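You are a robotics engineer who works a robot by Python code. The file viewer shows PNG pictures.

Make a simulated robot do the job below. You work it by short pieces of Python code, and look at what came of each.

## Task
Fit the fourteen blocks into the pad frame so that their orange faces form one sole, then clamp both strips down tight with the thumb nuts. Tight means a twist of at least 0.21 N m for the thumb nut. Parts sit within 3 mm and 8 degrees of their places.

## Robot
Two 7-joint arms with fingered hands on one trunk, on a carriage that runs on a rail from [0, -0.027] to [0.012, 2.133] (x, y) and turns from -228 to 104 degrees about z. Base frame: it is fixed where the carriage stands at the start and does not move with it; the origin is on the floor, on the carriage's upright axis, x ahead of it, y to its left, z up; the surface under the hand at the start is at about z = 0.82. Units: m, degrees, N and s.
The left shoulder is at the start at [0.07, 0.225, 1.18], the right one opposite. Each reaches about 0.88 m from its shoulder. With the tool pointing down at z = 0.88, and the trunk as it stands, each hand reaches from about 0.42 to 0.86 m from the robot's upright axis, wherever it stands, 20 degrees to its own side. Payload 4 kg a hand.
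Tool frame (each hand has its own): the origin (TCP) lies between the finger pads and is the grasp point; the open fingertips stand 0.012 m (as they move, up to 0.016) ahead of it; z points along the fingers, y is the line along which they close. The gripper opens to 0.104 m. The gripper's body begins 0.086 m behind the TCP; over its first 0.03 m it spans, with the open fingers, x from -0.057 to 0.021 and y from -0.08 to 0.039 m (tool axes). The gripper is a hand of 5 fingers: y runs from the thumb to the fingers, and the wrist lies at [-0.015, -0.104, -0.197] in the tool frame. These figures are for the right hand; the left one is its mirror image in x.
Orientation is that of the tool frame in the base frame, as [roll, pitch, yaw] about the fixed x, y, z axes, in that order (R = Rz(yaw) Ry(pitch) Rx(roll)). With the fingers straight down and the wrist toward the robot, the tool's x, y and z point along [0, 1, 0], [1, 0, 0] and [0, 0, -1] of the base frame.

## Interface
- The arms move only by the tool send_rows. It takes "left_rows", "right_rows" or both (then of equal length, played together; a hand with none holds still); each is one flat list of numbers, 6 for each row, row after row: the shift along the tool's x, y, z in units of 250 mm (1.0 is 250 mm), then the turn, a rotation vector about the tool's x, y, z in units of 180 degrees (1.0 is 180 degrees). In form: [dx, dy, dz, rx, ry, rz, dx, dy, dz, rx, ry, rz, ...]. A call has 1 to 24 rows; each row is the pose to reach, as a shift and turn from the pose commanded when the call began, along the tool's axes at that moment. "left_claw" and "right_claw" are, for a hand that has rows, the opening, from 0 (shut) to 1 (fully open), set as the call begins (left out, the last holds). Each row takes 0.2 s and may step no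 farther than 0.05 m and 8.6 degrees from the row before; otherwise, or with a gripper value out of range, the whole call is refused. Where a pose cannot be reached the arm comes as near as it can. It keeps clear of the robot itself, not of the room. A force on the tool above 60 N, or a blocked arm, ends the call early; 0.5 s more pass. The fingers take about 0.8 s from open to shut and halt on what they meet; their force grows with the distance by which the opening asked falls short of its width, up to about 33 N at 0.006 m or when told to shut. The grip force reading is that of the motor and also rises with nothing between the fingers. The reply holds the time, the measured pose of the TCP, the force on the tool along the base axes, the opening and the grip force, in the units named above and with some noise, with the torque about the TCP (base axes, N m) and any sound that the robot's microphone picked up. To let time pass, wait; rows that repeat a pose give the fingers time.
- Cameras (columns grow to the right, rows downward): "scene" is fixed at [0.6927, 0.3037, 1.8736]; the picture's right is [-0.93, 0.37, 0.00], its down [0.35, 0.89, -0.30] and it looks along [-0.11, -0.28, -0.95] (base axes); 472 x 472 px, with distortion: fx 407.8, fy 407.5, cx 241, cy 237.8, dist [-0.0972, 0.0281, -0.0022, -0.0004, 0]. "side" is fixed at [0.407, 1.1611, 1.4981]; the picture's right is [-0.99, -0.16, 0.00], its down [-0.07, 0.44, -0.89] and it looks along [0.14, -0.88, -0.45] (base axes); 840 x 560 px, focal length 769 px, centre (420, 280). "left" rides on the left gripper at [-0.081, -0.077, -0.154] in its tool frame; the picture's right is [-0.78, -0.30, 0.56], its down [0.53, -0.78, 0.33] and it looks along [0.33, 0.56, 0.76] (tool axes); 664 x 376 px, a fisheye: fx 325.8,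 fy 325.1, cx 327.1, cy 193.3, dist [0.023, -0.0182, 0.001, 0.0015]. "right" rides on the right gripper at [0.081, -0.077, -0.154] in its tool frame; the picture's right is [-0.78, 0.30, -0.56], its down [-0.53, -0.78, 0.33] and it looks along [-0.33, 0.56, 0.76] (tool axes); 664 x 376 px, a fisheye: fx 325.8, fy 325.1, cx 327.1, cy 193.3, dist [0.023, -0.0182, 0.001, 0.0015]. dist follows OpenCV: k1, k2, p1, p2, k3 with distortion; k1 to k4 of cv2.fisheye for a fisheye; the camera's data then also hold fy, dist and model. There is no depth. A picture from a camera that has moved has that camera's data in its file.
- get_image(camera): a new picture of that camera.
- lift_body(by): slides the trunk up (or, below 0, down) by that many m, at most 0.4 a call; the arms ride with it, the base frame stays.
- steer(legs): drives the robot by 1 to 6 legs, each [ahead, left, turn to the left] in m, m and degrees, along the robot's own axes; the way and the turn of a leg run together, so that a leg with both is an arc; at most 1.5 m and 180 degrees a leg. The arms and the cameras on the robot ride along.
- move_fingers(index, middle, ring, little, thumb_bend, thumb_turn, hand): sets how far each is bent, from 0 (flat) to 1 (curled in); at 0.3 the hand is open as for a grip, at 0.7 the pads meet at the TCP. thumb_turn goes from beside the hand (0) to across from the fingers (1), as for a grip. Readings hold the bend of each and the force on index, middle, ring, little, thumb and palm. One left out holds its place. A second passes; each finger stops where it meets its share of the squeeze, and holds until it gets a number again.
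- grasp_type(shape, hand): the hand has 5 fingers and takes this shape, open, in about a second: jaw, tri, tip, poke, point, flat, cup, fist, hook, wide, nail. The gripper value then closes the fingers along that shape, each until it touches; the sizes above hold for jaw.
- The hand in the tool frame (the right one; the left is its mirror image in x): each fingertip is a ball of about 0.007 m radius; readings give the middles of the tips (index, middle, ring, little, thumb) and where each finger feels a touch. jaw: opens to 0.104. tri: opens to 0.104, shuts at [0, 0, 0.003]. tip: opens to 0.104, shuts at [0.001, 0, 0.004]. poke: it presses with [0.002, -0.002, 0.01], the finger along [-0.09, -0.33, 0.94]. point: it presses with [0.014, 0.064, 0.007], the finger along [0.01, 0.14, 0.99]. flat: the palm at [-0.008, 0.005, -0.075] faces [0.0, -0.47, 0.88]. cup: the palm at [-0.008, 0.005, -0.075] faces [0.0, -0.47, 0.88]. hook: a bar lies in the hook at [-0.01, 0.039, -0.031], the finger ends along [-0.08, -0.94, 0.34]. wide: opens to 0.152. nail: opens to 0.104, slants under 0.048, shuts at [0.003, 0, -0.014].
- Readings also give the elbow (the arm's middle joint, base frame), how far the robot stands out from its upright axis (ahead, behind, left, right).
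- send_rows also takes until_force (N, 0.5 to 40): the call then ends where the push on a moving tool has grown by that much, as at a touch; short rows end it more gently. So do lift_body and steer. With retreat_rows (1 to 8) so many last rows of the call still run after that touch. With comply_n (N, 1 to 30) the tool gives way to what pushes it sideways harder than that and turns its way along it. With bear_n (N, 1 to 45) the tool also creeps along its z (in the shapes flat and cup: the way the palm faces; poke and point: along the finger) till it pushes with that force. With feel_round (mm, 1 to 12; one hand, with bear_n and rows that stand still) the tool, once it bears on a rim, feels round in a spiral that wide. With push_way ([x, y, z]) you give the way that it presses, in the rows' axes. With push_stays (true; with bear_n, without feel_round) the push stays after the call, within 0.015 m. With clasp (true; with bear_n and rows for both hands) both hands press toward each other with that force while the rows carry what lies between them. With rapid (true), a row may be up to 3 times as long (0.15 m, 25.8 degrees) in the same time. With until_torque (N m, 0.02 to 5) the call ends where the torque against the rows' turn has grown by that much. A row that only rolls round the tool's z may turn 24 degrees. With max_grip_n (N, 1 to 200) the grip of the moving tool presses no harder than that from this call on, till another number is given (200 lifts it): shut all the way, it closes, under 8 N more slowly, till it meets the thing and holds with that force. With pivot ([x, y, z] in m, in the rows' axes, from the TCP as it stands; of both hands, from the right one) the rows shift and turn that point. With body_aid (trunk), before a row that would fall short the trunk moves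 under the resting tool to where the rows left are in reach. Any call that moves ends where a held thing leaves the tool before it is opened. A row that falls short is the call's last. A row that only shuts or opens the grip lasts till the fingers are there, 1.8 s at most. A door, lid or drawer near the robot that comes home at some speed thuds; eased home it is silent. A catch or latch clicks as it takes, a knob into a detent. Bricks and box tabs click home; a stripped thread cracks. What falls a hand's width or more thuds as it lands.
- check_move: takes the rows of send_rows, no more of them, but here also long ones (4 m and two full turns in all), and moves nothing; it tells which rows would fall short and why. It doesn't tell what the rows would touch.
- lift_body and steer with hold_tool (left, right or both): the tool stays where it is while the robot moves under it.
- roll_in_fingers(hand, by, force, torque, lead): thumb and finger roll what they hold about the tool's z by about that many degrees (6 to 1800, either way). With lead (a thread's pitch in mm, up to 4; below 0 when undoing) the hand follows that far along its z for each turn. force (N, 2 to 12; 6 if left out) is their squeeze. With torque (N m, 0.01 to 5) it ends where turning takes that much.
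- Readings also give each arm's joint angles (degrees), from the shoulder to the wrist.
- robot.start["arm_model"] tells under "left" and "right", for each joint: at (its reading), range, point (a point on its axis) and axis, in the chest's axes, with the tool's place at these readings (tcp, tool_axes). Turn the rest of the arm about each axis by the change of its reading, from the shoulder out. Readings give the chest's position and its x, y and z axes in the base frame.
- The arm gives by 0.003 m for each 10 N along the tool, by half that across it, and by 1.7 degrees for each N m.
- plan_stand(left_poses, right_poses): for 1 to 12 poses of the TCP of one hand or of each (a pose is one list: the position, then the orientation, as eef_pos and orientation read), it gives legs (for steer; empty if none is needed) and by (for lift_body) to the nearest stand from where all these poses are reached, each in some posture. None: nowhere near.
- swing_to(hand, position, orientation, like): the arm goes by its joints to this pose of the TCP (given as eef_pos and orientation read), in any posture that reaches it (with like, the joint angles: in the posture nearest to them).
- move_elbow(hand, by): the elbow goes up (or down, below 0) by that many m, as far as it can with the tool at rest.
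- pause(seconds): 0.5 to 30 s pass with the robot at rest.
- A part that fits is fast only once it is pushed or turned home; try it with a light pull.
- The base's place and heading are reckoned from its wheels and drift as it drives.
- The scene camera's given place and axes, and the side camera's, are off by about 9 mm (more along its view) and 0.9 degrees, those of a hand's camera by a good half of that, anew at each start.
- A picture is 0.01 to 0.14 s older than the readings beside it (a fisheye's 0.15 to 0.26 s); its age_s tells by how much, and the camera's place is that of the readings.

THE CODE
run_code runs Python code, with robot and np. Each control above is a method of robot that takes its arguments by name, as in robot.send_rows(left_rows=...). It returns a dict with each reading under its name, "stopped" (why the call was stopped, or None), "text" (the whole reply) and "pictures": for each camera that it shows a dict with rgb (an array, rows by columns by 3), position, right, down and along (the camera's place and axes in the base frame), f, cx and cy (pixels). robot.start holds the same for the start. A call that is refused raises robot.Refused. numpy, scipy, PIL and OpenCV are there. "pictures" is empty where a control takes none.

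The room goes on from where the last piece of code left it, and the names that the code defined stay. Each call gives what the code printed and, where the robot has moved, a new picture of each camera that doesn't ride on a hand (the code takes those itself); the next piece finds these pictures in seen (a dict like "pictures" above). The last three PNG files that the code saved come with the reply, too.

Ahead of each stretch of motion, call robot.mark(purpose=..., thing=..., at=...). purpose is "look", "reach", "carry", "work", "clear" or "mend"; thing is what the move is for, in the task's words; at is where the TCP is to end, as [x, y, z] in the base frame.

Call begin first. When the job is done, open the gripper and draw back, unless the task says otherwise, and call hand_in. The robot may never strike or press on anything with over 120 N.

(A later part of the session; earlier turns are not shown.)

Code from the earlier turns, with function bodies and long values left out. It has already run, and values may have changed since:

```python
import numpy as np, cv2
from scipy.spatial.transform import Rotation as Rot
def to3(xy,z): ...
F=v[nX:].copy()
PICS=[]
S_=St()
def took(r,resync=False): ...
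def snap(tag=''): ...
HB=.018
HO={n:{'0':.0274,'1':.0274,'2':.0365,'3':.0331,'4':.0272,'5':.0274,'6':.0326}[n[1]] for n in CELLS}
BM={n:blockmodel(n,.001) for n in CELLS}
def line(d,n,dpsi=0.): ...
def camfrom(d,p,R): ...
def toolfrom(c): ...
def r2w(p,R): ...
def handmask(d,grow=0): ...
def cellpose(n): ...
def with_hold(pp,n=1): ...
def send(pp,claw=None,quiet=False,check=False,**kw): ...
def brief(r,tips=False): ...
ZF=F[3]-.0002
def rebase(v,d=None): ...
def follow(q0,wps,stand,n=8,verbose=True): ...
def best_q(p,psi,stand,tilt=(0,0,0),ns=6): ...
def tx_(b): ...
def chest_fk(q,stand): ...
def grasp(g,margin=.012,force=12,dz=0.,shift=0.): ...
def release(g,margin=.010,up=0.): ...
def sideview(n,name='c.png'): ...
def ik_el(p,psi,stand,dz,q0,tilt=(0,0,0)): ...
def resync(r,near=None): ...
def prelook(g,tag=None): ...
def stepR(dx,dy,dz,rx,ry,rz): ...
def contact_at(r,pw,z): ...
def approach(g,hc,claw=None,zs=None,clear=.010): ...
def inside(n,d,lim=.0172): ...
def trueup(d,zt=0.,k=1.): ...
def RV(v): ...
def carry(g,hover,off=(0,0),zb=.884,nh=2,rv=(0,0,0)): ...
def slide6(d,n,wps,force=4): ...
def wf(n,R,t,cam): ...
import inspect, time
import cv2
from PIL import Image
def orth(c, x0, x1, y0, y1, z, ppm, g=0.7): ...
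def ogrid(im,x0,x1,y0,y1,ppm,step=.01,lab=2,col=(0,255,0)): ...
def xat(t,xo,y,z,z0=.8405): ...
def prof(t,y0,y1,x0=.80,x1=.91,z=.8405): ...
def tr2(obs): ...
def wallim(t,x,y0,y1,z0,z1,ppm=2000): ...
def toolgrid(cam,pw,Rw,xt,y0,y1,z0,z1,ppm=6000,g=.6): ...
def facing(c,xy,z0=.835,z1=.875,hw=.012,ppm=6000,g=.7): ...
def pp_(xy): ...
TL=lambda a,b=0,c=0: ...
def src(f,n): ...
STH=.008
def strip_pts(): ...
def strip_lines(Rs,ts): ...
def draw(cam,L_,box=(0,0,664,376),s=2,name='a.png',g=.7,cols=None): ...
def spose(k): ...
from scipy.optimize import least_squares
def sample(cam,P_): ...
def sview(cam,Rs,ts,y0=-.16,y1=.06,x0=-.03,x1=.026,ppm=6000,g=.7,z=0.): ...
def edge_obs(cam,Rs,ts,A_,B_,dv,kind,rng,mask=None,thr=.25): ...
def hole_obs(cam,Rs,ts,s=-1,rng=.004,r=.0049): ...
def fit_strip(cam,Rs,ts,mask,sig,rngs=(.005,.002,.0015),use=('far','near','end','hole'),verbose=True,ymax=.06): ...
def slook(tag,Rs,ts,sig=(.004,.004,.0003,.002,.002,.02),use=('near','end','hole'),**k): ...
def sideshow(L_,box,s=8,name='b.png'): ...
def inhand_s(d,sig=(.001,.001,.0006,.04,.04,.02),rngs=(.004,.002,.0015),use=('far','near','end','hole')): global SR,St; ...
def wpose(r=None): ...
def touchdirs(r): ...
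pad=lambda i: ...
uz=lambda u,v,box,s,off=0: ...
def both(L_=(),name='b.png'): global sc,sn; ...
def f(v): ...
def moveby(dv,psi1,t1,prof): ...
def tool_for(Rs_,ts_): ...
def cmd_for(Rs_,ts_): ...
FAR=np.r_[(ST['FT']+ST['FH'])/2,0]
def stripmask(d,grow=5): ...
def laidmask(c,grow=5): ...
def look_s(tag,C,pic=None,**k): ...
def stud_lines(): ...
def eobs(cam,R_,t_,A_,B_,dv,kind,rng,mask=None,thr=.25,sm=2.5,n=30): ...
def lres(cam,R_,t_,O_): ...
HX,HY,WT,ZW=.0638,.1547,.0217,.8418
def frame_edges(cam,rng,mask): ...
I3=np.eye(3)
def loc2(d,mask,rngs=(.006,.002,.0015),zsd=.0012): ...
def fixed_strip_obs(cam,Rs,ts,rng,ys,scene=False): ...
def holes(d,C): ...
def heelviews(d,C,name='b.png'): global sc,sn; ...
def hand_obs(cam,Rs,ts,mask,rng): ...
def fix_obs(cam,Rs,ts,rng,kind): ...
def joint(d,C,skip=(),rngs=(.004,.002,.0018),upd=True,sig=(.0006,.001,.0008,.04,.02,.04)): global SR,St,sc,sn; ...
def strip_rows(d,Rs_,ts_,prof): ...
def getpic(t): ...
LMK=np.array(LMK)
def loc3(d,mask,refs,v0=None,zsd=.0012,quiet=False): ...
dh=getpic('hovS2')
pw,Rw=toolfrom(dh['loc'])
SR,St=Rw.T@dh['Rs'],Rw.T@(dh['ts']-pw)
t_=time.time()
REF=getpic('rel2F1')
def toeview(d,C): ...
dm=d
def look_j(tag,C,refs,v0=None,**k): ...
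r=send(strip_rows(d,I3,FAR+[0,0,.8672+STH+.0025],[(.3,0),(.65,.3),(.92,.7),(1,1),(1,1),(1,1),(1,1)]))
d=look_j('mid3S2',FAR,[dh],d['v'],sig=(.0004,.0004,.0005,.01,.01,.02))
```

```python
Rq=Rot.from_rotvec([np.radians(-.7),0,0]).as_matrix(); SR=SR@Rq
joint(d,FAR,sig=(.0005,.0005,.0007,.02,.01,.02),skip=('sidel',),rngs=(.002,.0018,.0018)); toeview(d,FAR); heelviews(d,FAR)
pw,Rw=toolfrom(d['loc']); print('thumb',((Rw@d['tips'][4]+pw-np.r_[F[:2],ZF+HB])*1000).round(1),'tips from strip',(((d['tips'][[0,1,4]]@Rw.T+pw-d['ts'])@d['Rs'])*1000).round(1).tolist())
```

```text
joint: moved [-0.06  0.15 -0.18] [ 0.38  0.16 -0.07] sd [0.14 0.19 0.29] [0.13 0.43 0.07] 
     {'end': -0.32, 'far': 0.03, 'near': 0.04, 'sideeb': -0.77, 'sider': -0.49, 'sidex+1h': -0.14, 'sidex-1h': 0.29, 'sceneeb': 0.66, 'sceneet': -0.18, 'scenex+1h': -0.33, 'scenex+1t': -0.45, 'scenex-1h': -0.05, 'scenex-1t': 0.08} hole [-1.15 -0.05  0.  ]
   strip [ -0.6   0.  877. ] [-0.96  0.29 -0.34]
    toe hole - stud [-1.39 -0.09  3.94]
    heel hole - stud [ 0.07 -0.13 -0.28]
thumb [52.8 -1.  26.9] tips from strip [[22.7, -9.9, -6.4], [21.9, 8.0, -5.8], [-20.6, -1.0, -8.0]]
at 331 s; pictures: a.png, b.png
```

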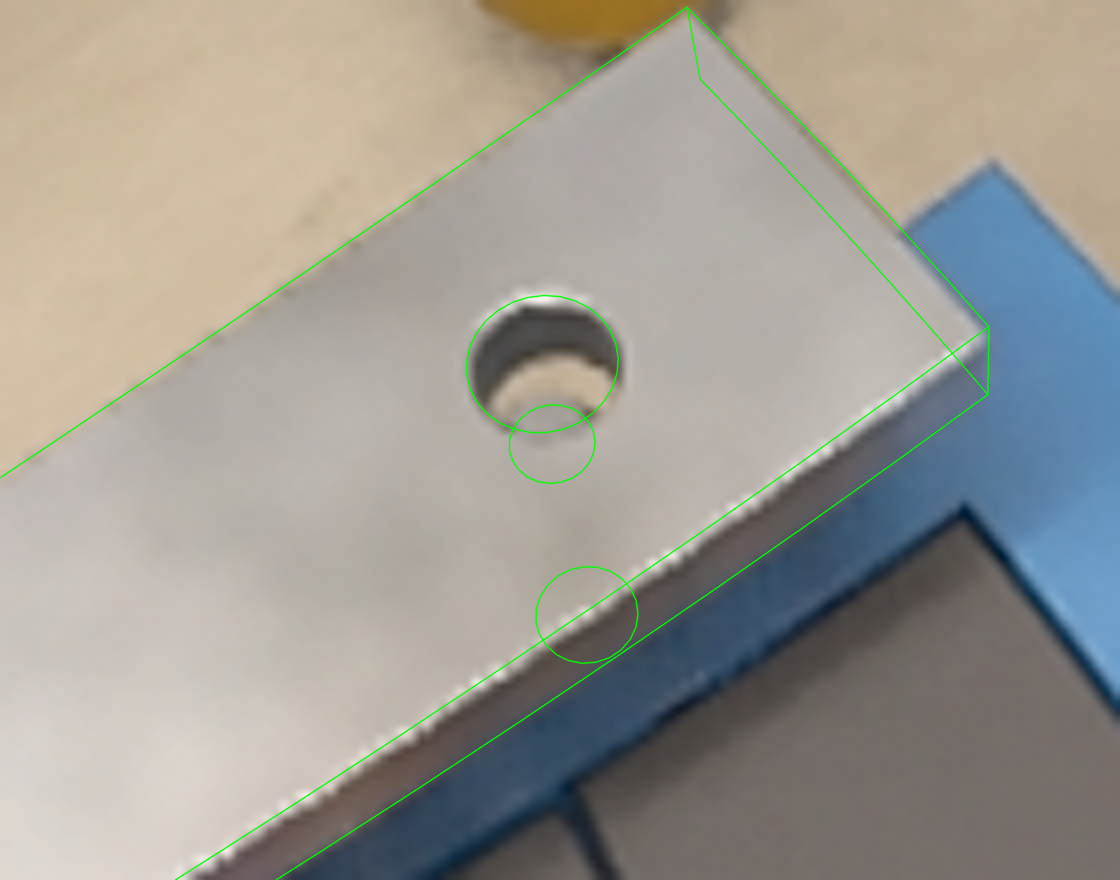

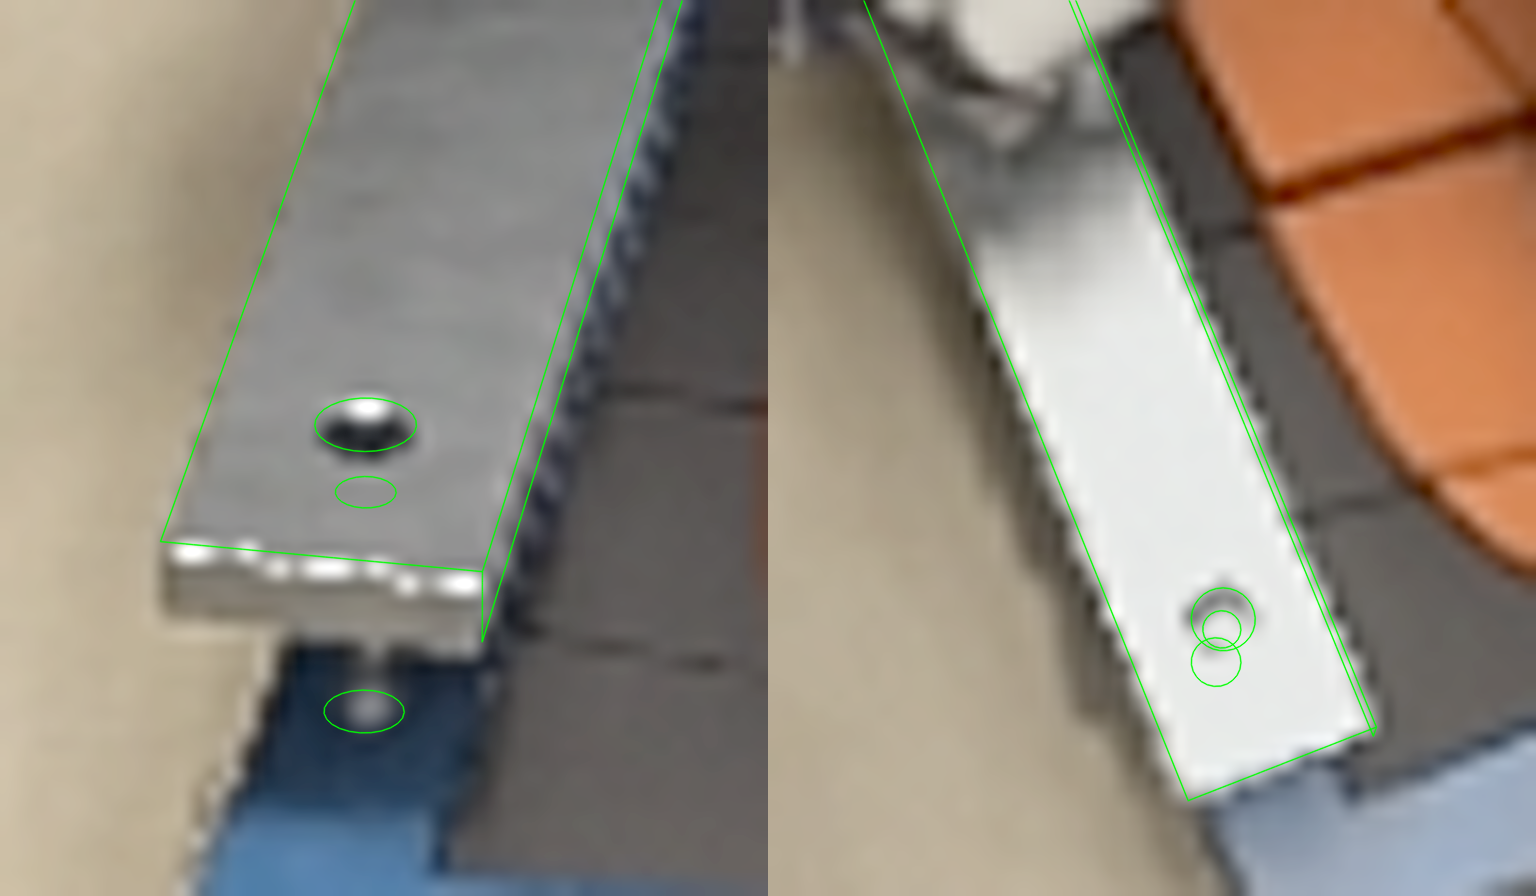

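```python
def rel_rows(dv,rv,prof):
    dv=np.array(dv)/1000; rv=np.radians(rv)
    return [(S_.p+dv*np.array([a,a,b]),Rot.from_rotvec(rv*a).as_matrix()@S_.R) for a,b in prof],[S_.psi+np.degrees(rv[2])*a for a,b in prof]
r=send(rel_rows([.55,0,-7.5],[.9,0,.28],[(.6,.08),(1,.25),(1,.5),(1,.75),(1,1),(1,1),(1,1),(1,1)]),until_force=3); print(r.get('left_mean force'),r['left_moment'])
d=look_j('lowS2',FAR,[dh],d['v'],sig=(.0005,.0005,.0007,.02,.01,.02),skip=('sidel',))
pw,Rw=toolfrom(d['loc']); print('thumb',((Rw@d['tips'][4]+pw-np.r_[F[:2],ZF+HB])*1000).round(1),'tips from strip',(((d['tips'][[0,1,4]]@Rw.T+pw-d['ts'])@d['Rs'])*1000).round(1).tolist())
```

```text
t 333.1  [0.5795, -0.0004, 0.8695] [175.8, -1.3, 90.3] F [0.0, -0.2, -1.8] gap 0.0266 grip 10.8 [5.6, 4.2, 0.1, 0.1, 10.3, 0.0] q [50, 68, -93, 117, 13, -74, 112]
[-0.07, 0.16, -1.25] [0.0, 0.03, 0.03]
lowS2 seen-meas [ 2.87 -1.64  1.78] [-0.09  0.03  0.14] sd [0.15 0.12 0.28] n 72 med 0.04
   joint: moved [-0.32 -0.6   0.61] [-2.08 -0.63  0.51] sd [0.15 0.2  0.27] [0.11 0.5  0.08] 
     {'end': 0.03, 'far': -0.05, 'near': -1.27, 'sideeb': 0.04, 'sider': -0.54, 'sidex+1h': -0.72, 'sidex-1h': 0.37, 'sceneeb': -0.48, 'sceneet': -0.38, 'scenex+1h': 0.02, 'scenex+1t': -0.04, 'scenex-1h': 0.32, 'scenex-1t': 0.19} hole [ 1.75 -1.65  0.  ]
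   strip [  0.8  -0.2 870.3] [-2.32 -0.42  0.19]
    toe hole - stud [ 1.27 -0.37  0.18]
    heel hole - stud [ 0.48 -0.58 -9.95]
thumb [54.6 -0.5 19.5] tips from strip [[22.9, -9.2, -7.6], [22.2, 8.7, -6.4], [-20.4, 0.1, -8.4]]
at 333 s; pictures: scene, side, a.png, b.png
```

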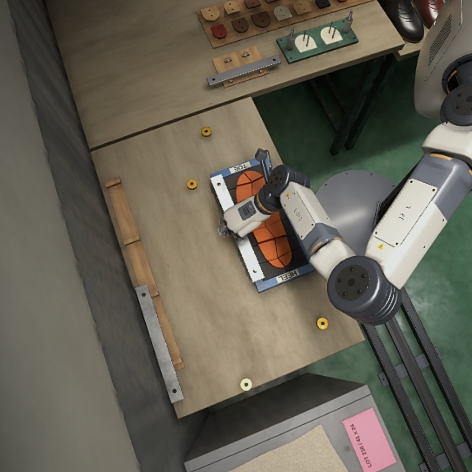

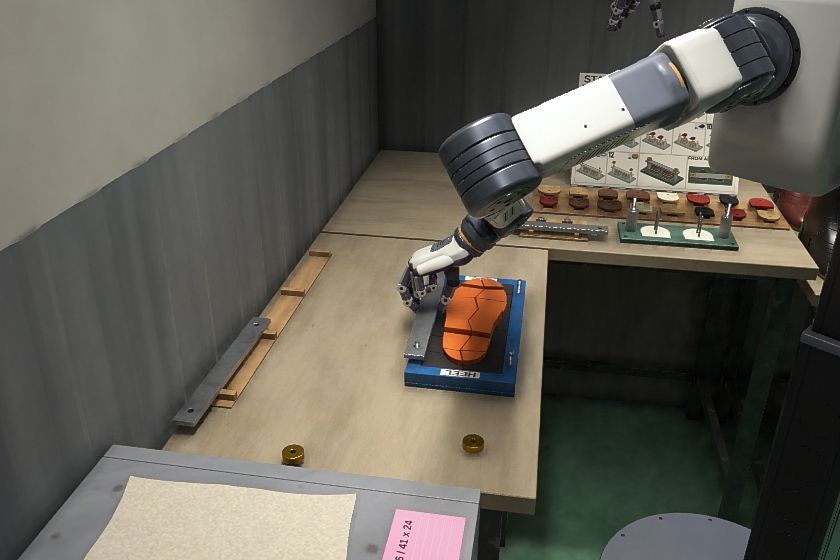

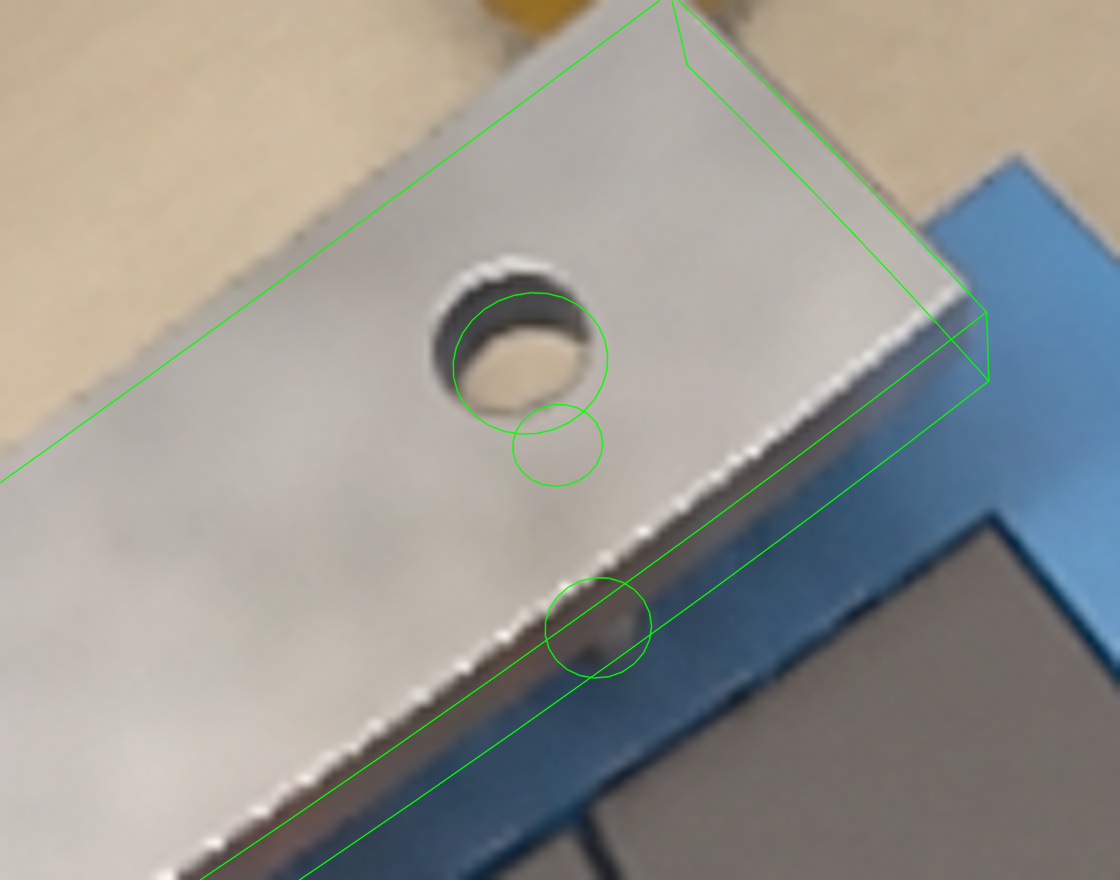

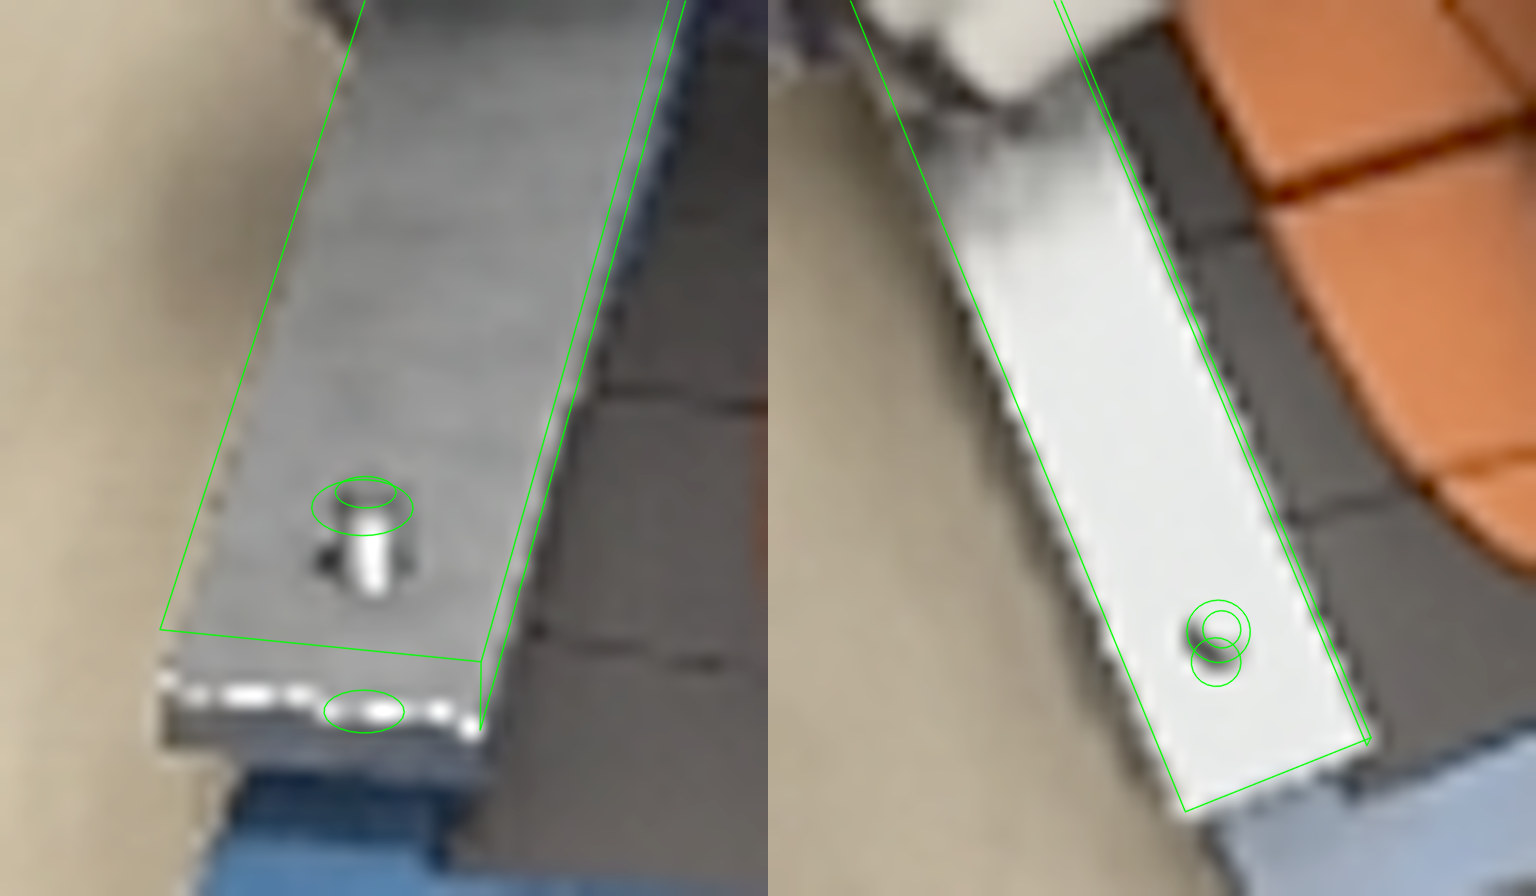

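```python
pw,Rw=toolfrom(d['loc']); Rs=Rot.from_rotvec(np.radians([-3.7,0,.7])).as_matrix(); ts=FAR+[.0018,0,.867]; SR,St=Rw.T@Rs,Rw.T@(ts-pw)
joint(d,FAR,sig=(.001,.001,.001,.02,.02,.02),skip=('sidel',),rngs=(.003,.002,.0018)); toeview(d,FAR); heelviews(d,FAR)
print('thumb',((Rw@d['tips'][4]+pw-np.r_[F[:2],ZF+HB])*1000).round(1),'tips from strip',(((d['tips'][[0,1,4]]@Rw.T+pw-d['ts'])@d['Rs'])*1000).round(1).tolist(), S_.r.get('left_touch'))
```

```text
joint: moved [-0.42  0.66  1.91] [-0.48  0.02 -0.43] sd [0.16 0.22 0.31] [0.12 0.55 0.08] 
     {'end': -0.16, 'far': 0.07, 'near': 0.04, 'sideeb': -0.3, 'sider': -0.11, 'sidex+1h': -0.11, 'sidex-1h': 0.89, 'sceneeb': 0.74, 'sceneet': 0.14, 'scenex+1h': -0.68, 'scenex+1t': -0.43, 'scenex-1h': -0.61, 'scenex-1t': -0.23} hole [-1.05 -0.45  0.  ]
   strip [  1.4   0.8 868.9] [-4.18  0.    0.27]
    toe hole - stud [1.96 0.52 2.8 ]
    heel hole - stud [  0.78  -0.14 -15.42]
thumb [54.6 -0.5 19.5] tips from strip [[22.4, -10.0, -6.4], [21.7, 7.8, -4.5], [-20.8, -0.6, -7.1]] [[-0.0094, 0.0168, 0.0043], [0.0086, 0.0168, 0.0048], None, None, [0.0, -0.0154, 0.0027]]
at 333 s; pictures: a.png, b.png
```

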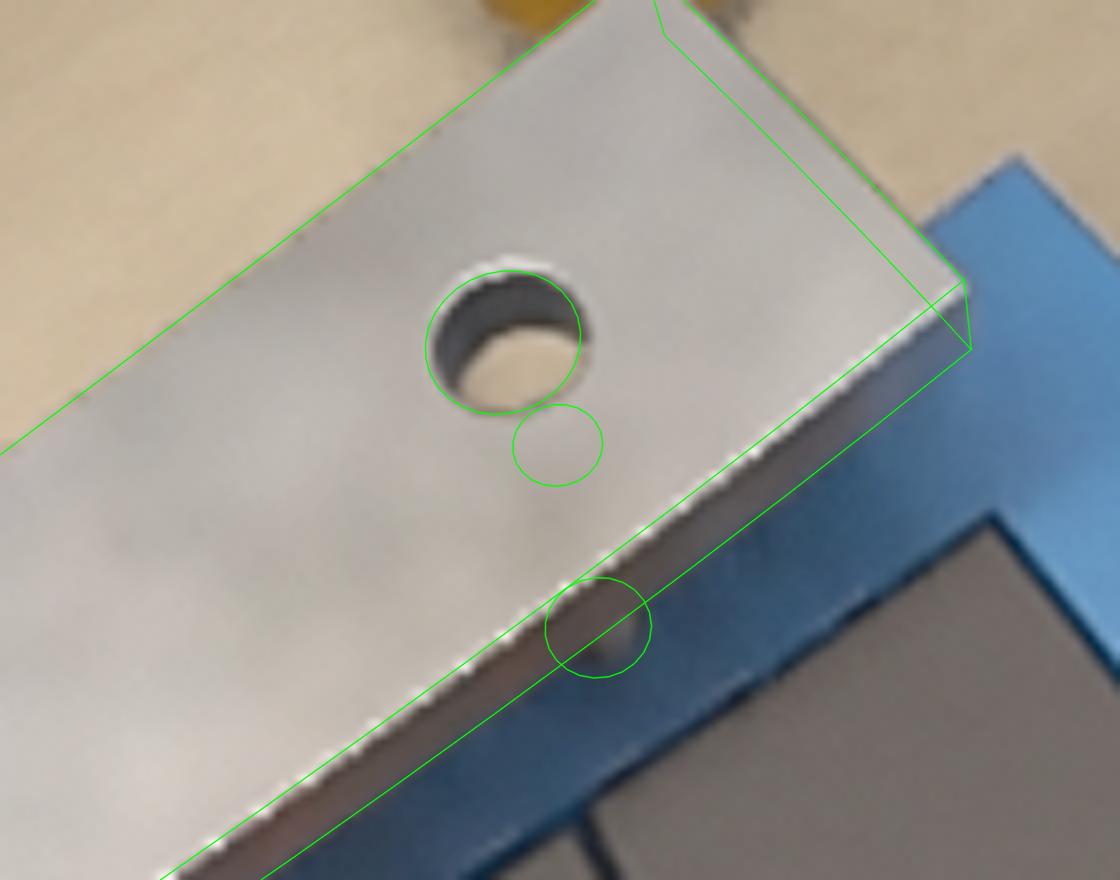

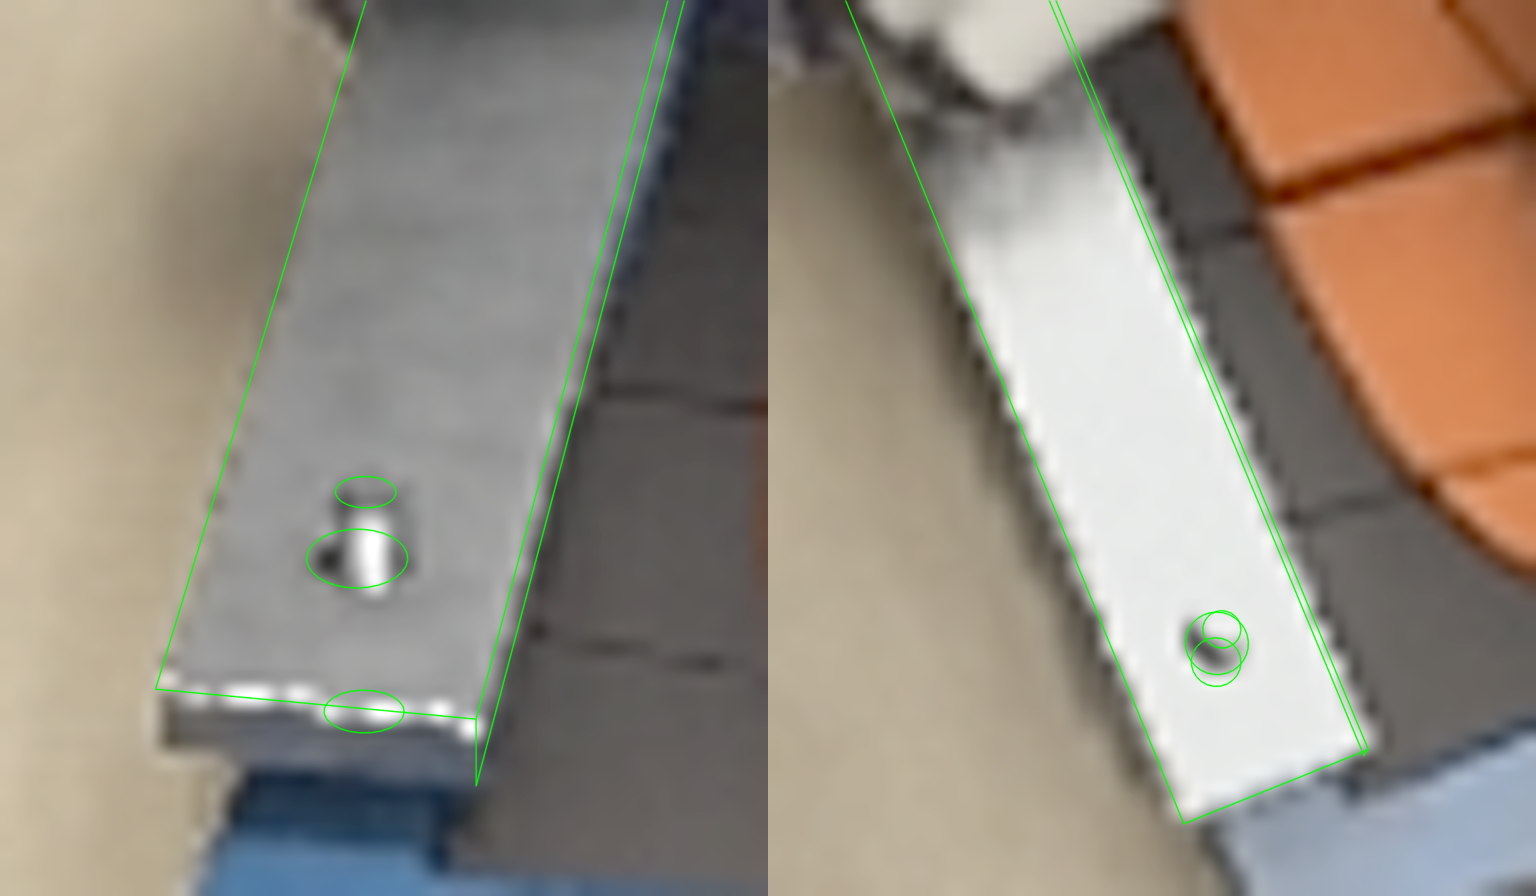

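```python
SW=.0321; SL=.300
p0=S_.p.copy(); R0_=S_.R.copy(); ps=[];pz=[]
for dx,rz,rx in [(-.6,-.2,.2),(-1.3,-.45,.5),(-2.,-.7,.9),(-2.3,-.75,1.4),(-2.3,-.75,2.2),(-2.2,-.7,3),(-2.2,-.7,3.6),(-2.2,-.7,3.6),(-2.2,-.7,3.6),(-2.2,-.7,3.6)]:
    ps.append((p0+[dx/1000,0,0],Rot.from_rotvec(np.radians([rx,0,rz])).as_matrix()@R0_)); pz.append(S_.psi+rz)
r=send((ps,pz),until_force=4); print(r.get('left_mean force'),r['left_moment'])
d0=d; d=snap('low2S2'); loc3(d,handmask(d,2)&stripmask(d,8),[dh],d0['v'])
def try_joint(d,C,pitches,**k):
    global SR,St
    pw,Rw=toolfrom(d['loc']); ts=pw+Rw@St; u=sample
    for a in pitches:
        SR=Rw.T@Rot.from_rotvec(np.radians([a,0,0])).as_matrix(); St0_=St.copy(); joint(d,C,**k); St=St0_ if a!=pitches[-1] else St
St=St+[0,0,.0015]
try_joint(d,FAR,[-.6],sig=(.001,.001,.001,.02,.02,.02),skip=('sidel',),rngs=(.004,.002,.0018)); toeview(d,FAR); heelviews(d,FAR)
```

```text
t 335.3  [0.579, 0.0, 0.8718] [176.1, -5.1, 89.9] F [1.1, 0.2, -2.8] gap 0.0266 grip 11.3 [5.5, 4.8, 0.1, 0.1, 10.5, 0.1] q [50, 67, -93, 116, 14, -78, 108]
[0.38, -0.05, -2.05] [-0.03, 0.0, 0.04]
low2S2 seen-meas [ 0.83 -2.21 -0.22] [-0.03 -0.02  0.06] sd [0.15 0.12 0.28] n 71 med 0.05
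   joint: moved [-0.26  0.49  1.36] [ 2.72  1.46 -0.06] sd [0.16 0.23 0.34] [0.13 0.56 0.08] 
     {'end': 0.22, 'far': -0.09, 'near': 0.05, 'sideeb': -2.1, 'sider': -0.46, 'sidex+1h': 0.1, 'sidex-1h': 0.08, 'sceneeb': -0.57, 'sceneet': -0.27, 'scenex+1h': -0.41, 'scenex+1t': -0.71, 'scenex-1h': -0.14, 'scenex-1t': 0.36} hole [ 1.75 -1.65  0.  ]
   strip [ -1.3   1.1 869.1] [ 2.12  1.46 -0.07]
    toe hole - stud [ -1.72   1.46 -10.72]
    heel hole - stud [-1.29  1.28 -1.45]
at 335 s; pictures: scene, side, a.png, b.png
```

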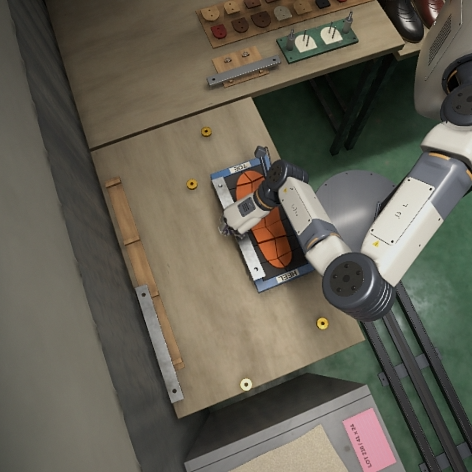

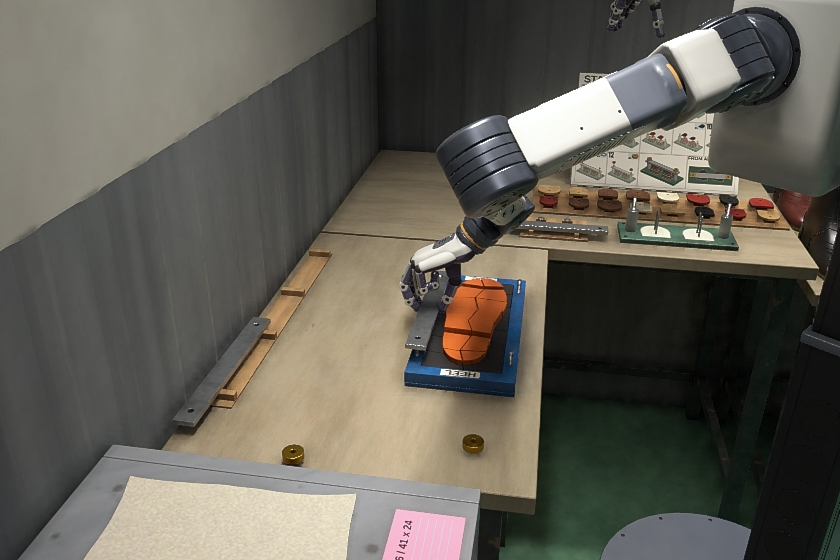

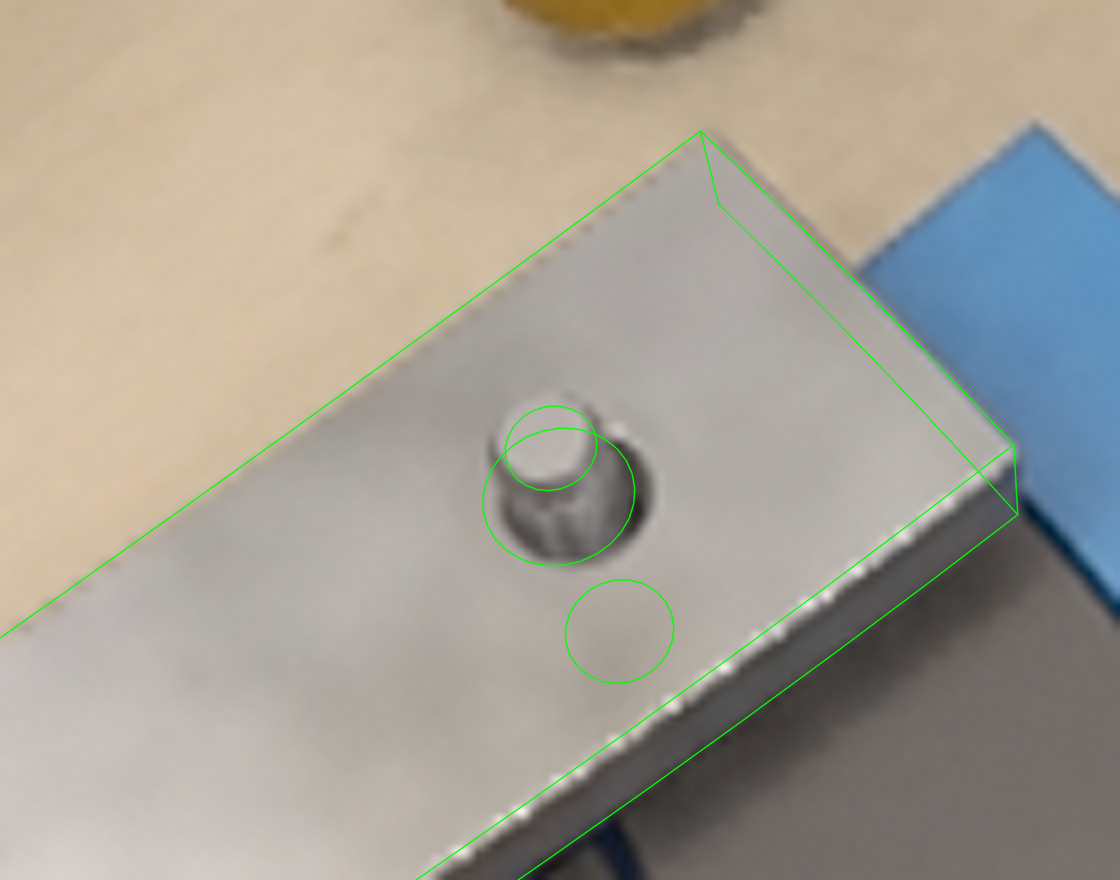

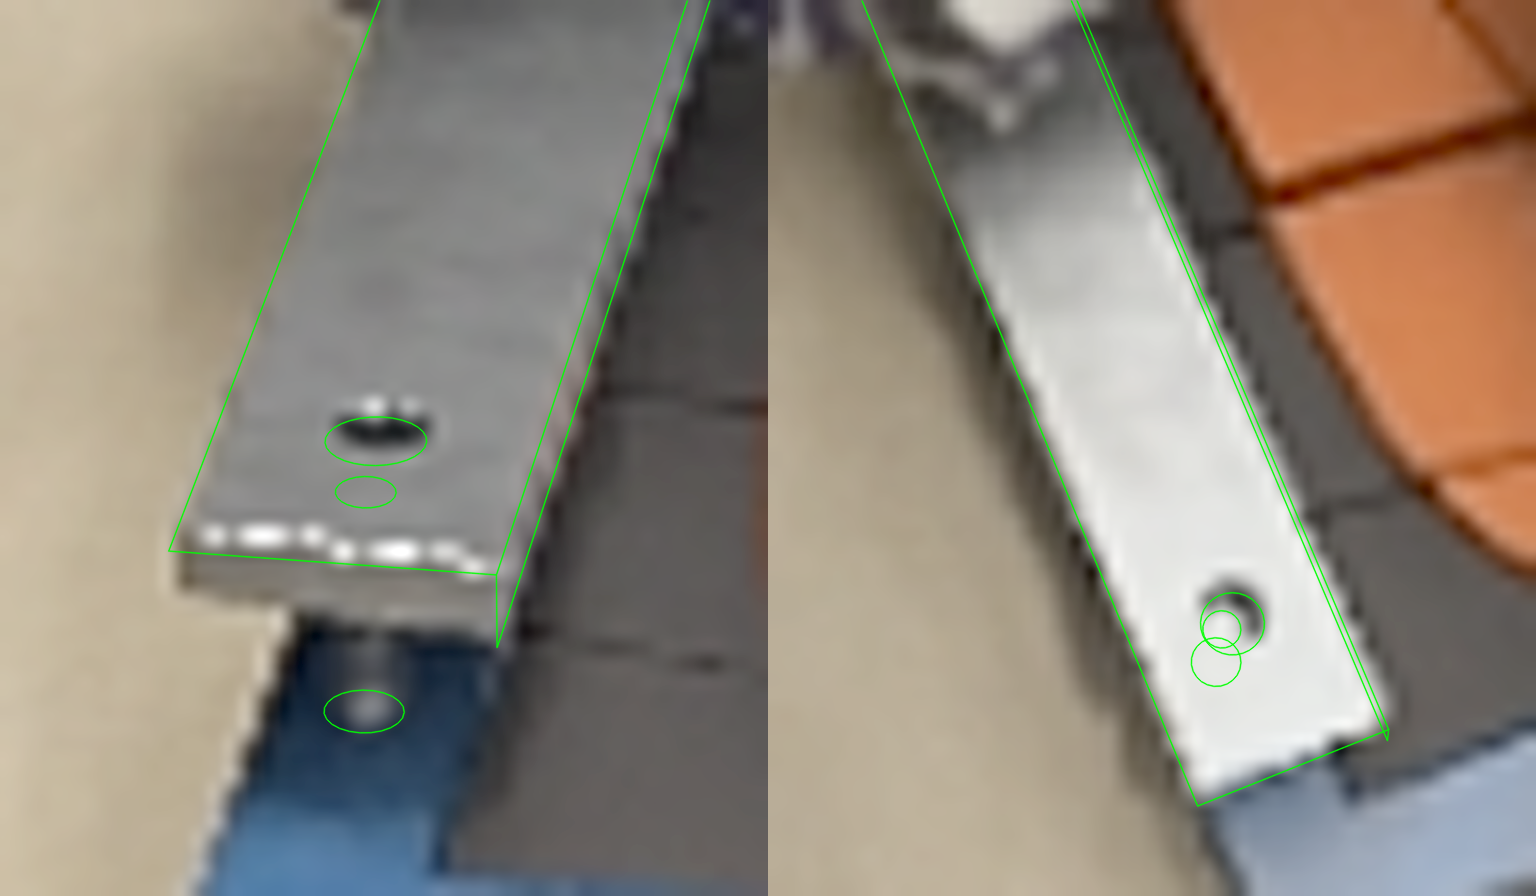

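```python
r=send(rel_rows([.8,0,-.8],[-2.7,0,0],[(0,0)]*0+[(.25,.2),(.55,.5),(.85,.8),(1,1),(1,1),(1,1),(1,1)]) if False else
       ([(S_.p+np.array([dx,0,dz])/1000,Rot.from_rotvec(np.radians([rx,0,0])).as_matrix()@S_.R) for dx,dz,rx in [(.6,0,-.1),(.9,0,-.6),(.9,-.3,-1.4),(.9,-.6,-2.2),(.9,-.8,-2.7),(.9,-.8,-2.7),(.9,-.8,-2.7),(.9,-.8,-2.7)]],[S_.psi]*8),until_force=4)
print(r.get('left_mean force'),r['left_moment'])
d0=d; d=snap('low3S2'); loc3(d,handmask(d,2)&stripmask(d,8),[dh],d0['v'])
try_joint(d,FAR,[0],sig=(.001,.001,.001,.02,.02,.02),skip=('sidel',),rngs=(.004,.002,.0018)); toeview(d,FAR); heelviews(d,FAR)
pw,Rw=toolfrom(d['loc']); print('thumb',((Rw@d['tips'][4]+pw-np.r_[F[:2],ZF+HB])*1000).round(1))
```

```text
t 337.1  [0.577, -0.0008, 0.8708] [175.6, -2.5, 89.8] F [-0.2, 0.0, -2.1] gap 0.0264 grip 11.0 [5.6, 4.9, 0.0, 0.0, 11.3, 0.0] q [50, 68, -93, 117, 13, -75, 110]
[0.42, -0.34, -1.38] [0.0, -0.01, 0.01]
low3S2 seen-meas [ 3.29 -1.59  0.16] [0.04 0.   0.04] sd [0.15 0.11 0.28] n 71 med 0.05
   joint: moved [-0.03 -0.41  0.36] [1.45 1.06 0.13] sd [0.17 0.26 0.33] [0.13 0.54 0.08] 
     {'end': 0.14, 'far': 0.01, 'near': 0.08, 'sideeb': -0.75, 'sider': -0.84, 'sidex+1h': -0.32, 'sidex-1h': 0.74, 'sceneeb': 1.11, 'sceneet': -0.42, 'scenex+1h': -0.8, 'scenex+1t': -0.71, 'scenex-1h': -0.06, 'scenex-1t': 0.24} hole [-0.35 -0.75  0.  ]
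   strip [ -0.9   0.6 868.8] [1.45 1.06 0.13]
    toe hole - stud [-0.79  0.85 -9.59]
    heel hole - stud [-1.29  0.77 -3.26]
thumb [52.5 -0.5 19.1]
at 337 s; pictures: scene, side, a.png, b.png
```

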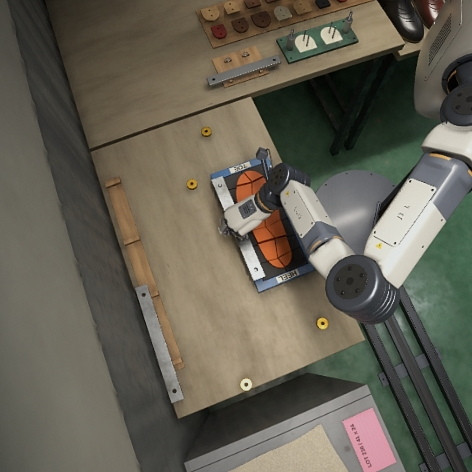

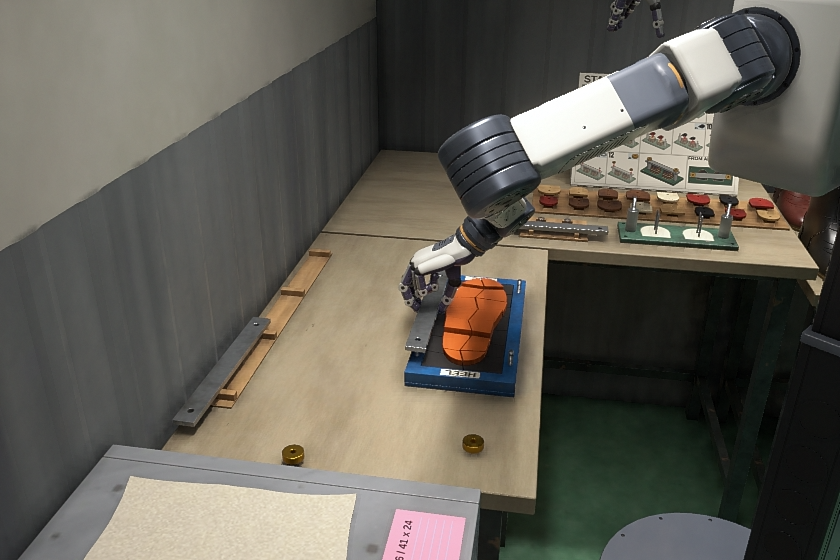

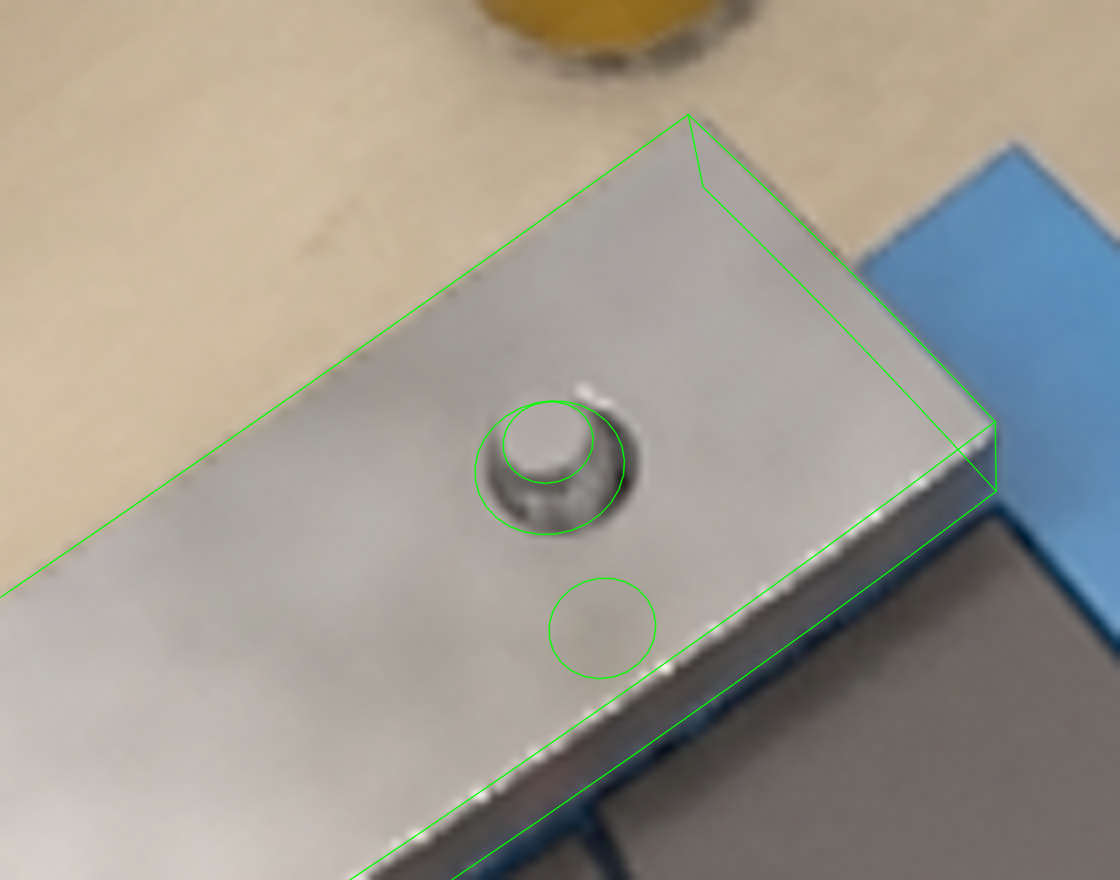

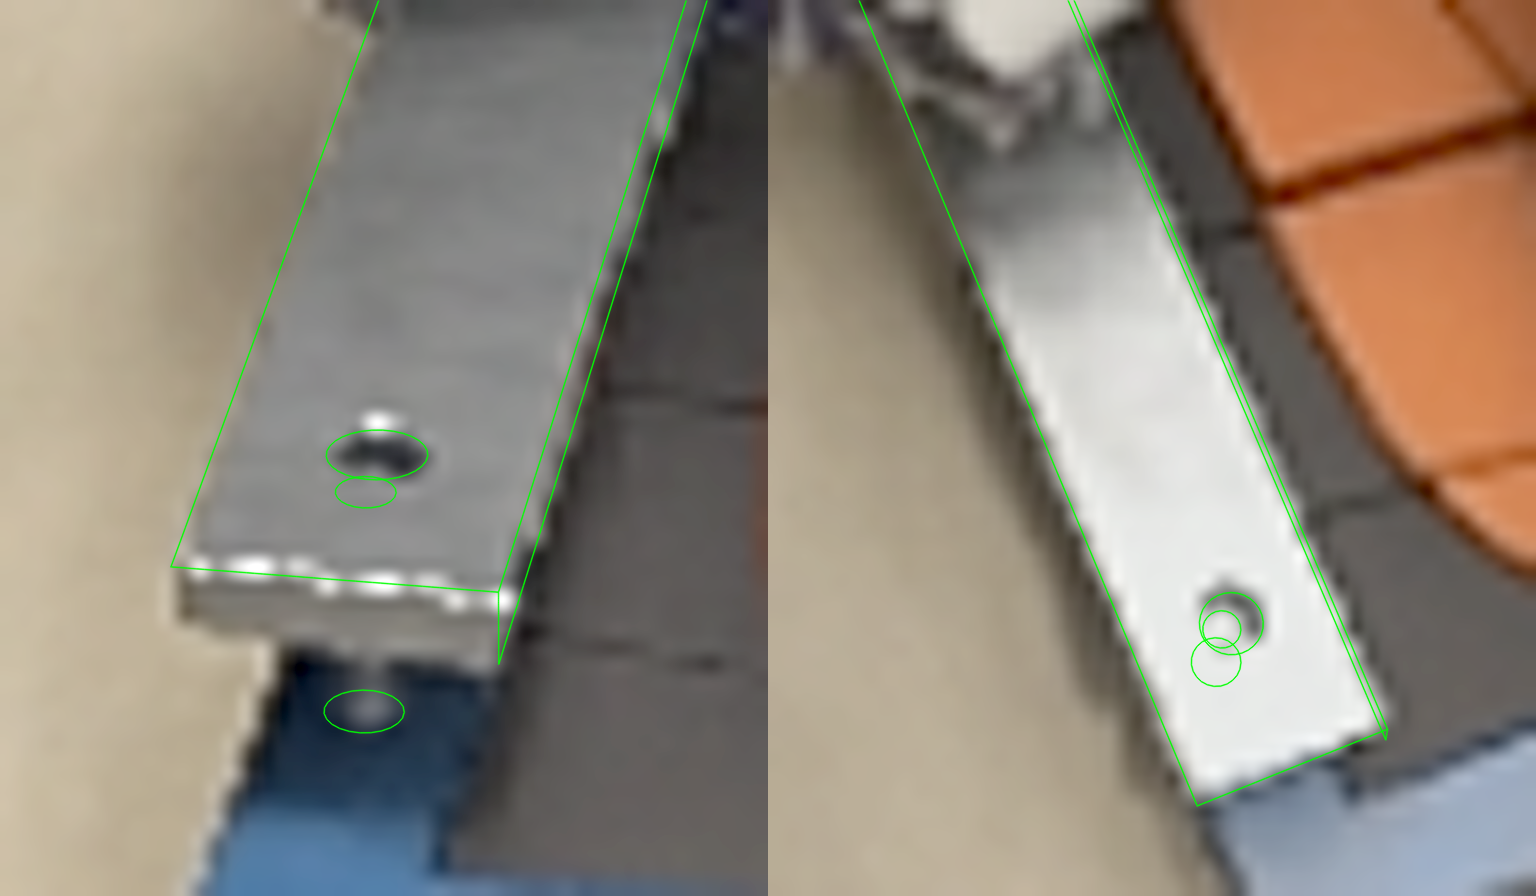

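```python
r=send(with_hold(line([.001,0,-.0008],2),1),until_force=4)
robot.mark(purpose='clear',thing='the first strip',at=[float(x) for x in S_.p+[0,0,.05]])
r=send(with_hold(line([.0005,0,0],1),3),claw=.037/.104); brief(r,True)
d=snap('relS2'); dd=dict(Rs=I3,ts=FAR+[0,0,ZF+HB+STH]); heelviews(dd,FAR)
_=draw(d['cam'],[],(264,76,664,376),4,'a.png')
```

```text
t 337.9  [0.579, -0.0009, 0.8686] [175.6, -2.5, 89.9] F [-0.5, 0.4, -2.1] gap 0.0264 grip 11.0 [5.5, 4.5, 0.1, 0.0, 10.3, 0.0] q [50, 68, -92, 116, 13, -75, 110]
t 339.9  [0.5818, -0.002, 0.8697] [175.3, -2.6, 90.0] F [4.3, -0.4, 0.8] gap 0.0365 grip 0.1 [0.0, 0.0, 0.0, 0.0, 9.0, 0.0] q [50, 68, -92, 116, 13, -75, 110]
t 339.9  [0.5818, -0.002, 0.8697] [175.3, -2.6, 90.0] F [4.3, -0.4, 0.8] gap 0.0365 grip 0.1 [0.0, 0.0, 0.0, 0.0, 9.0, 0.0] q [50, 68, -92, 116, 13, -75, 110]
   tips [[-0.0077, 0.0251, 0.0048], [0.0096, 0.0262, 0.0044], [0.0253, -0.0038, -0.0658], [0.0373, -0.0046, -0.0701], [0.0002, -0.025, 0.0029]] bend [0.56, 0.55, 1.0, 1.0, 0.56, 1.0]
at 340 s; pictures: scene, side, b.png, a.png
```

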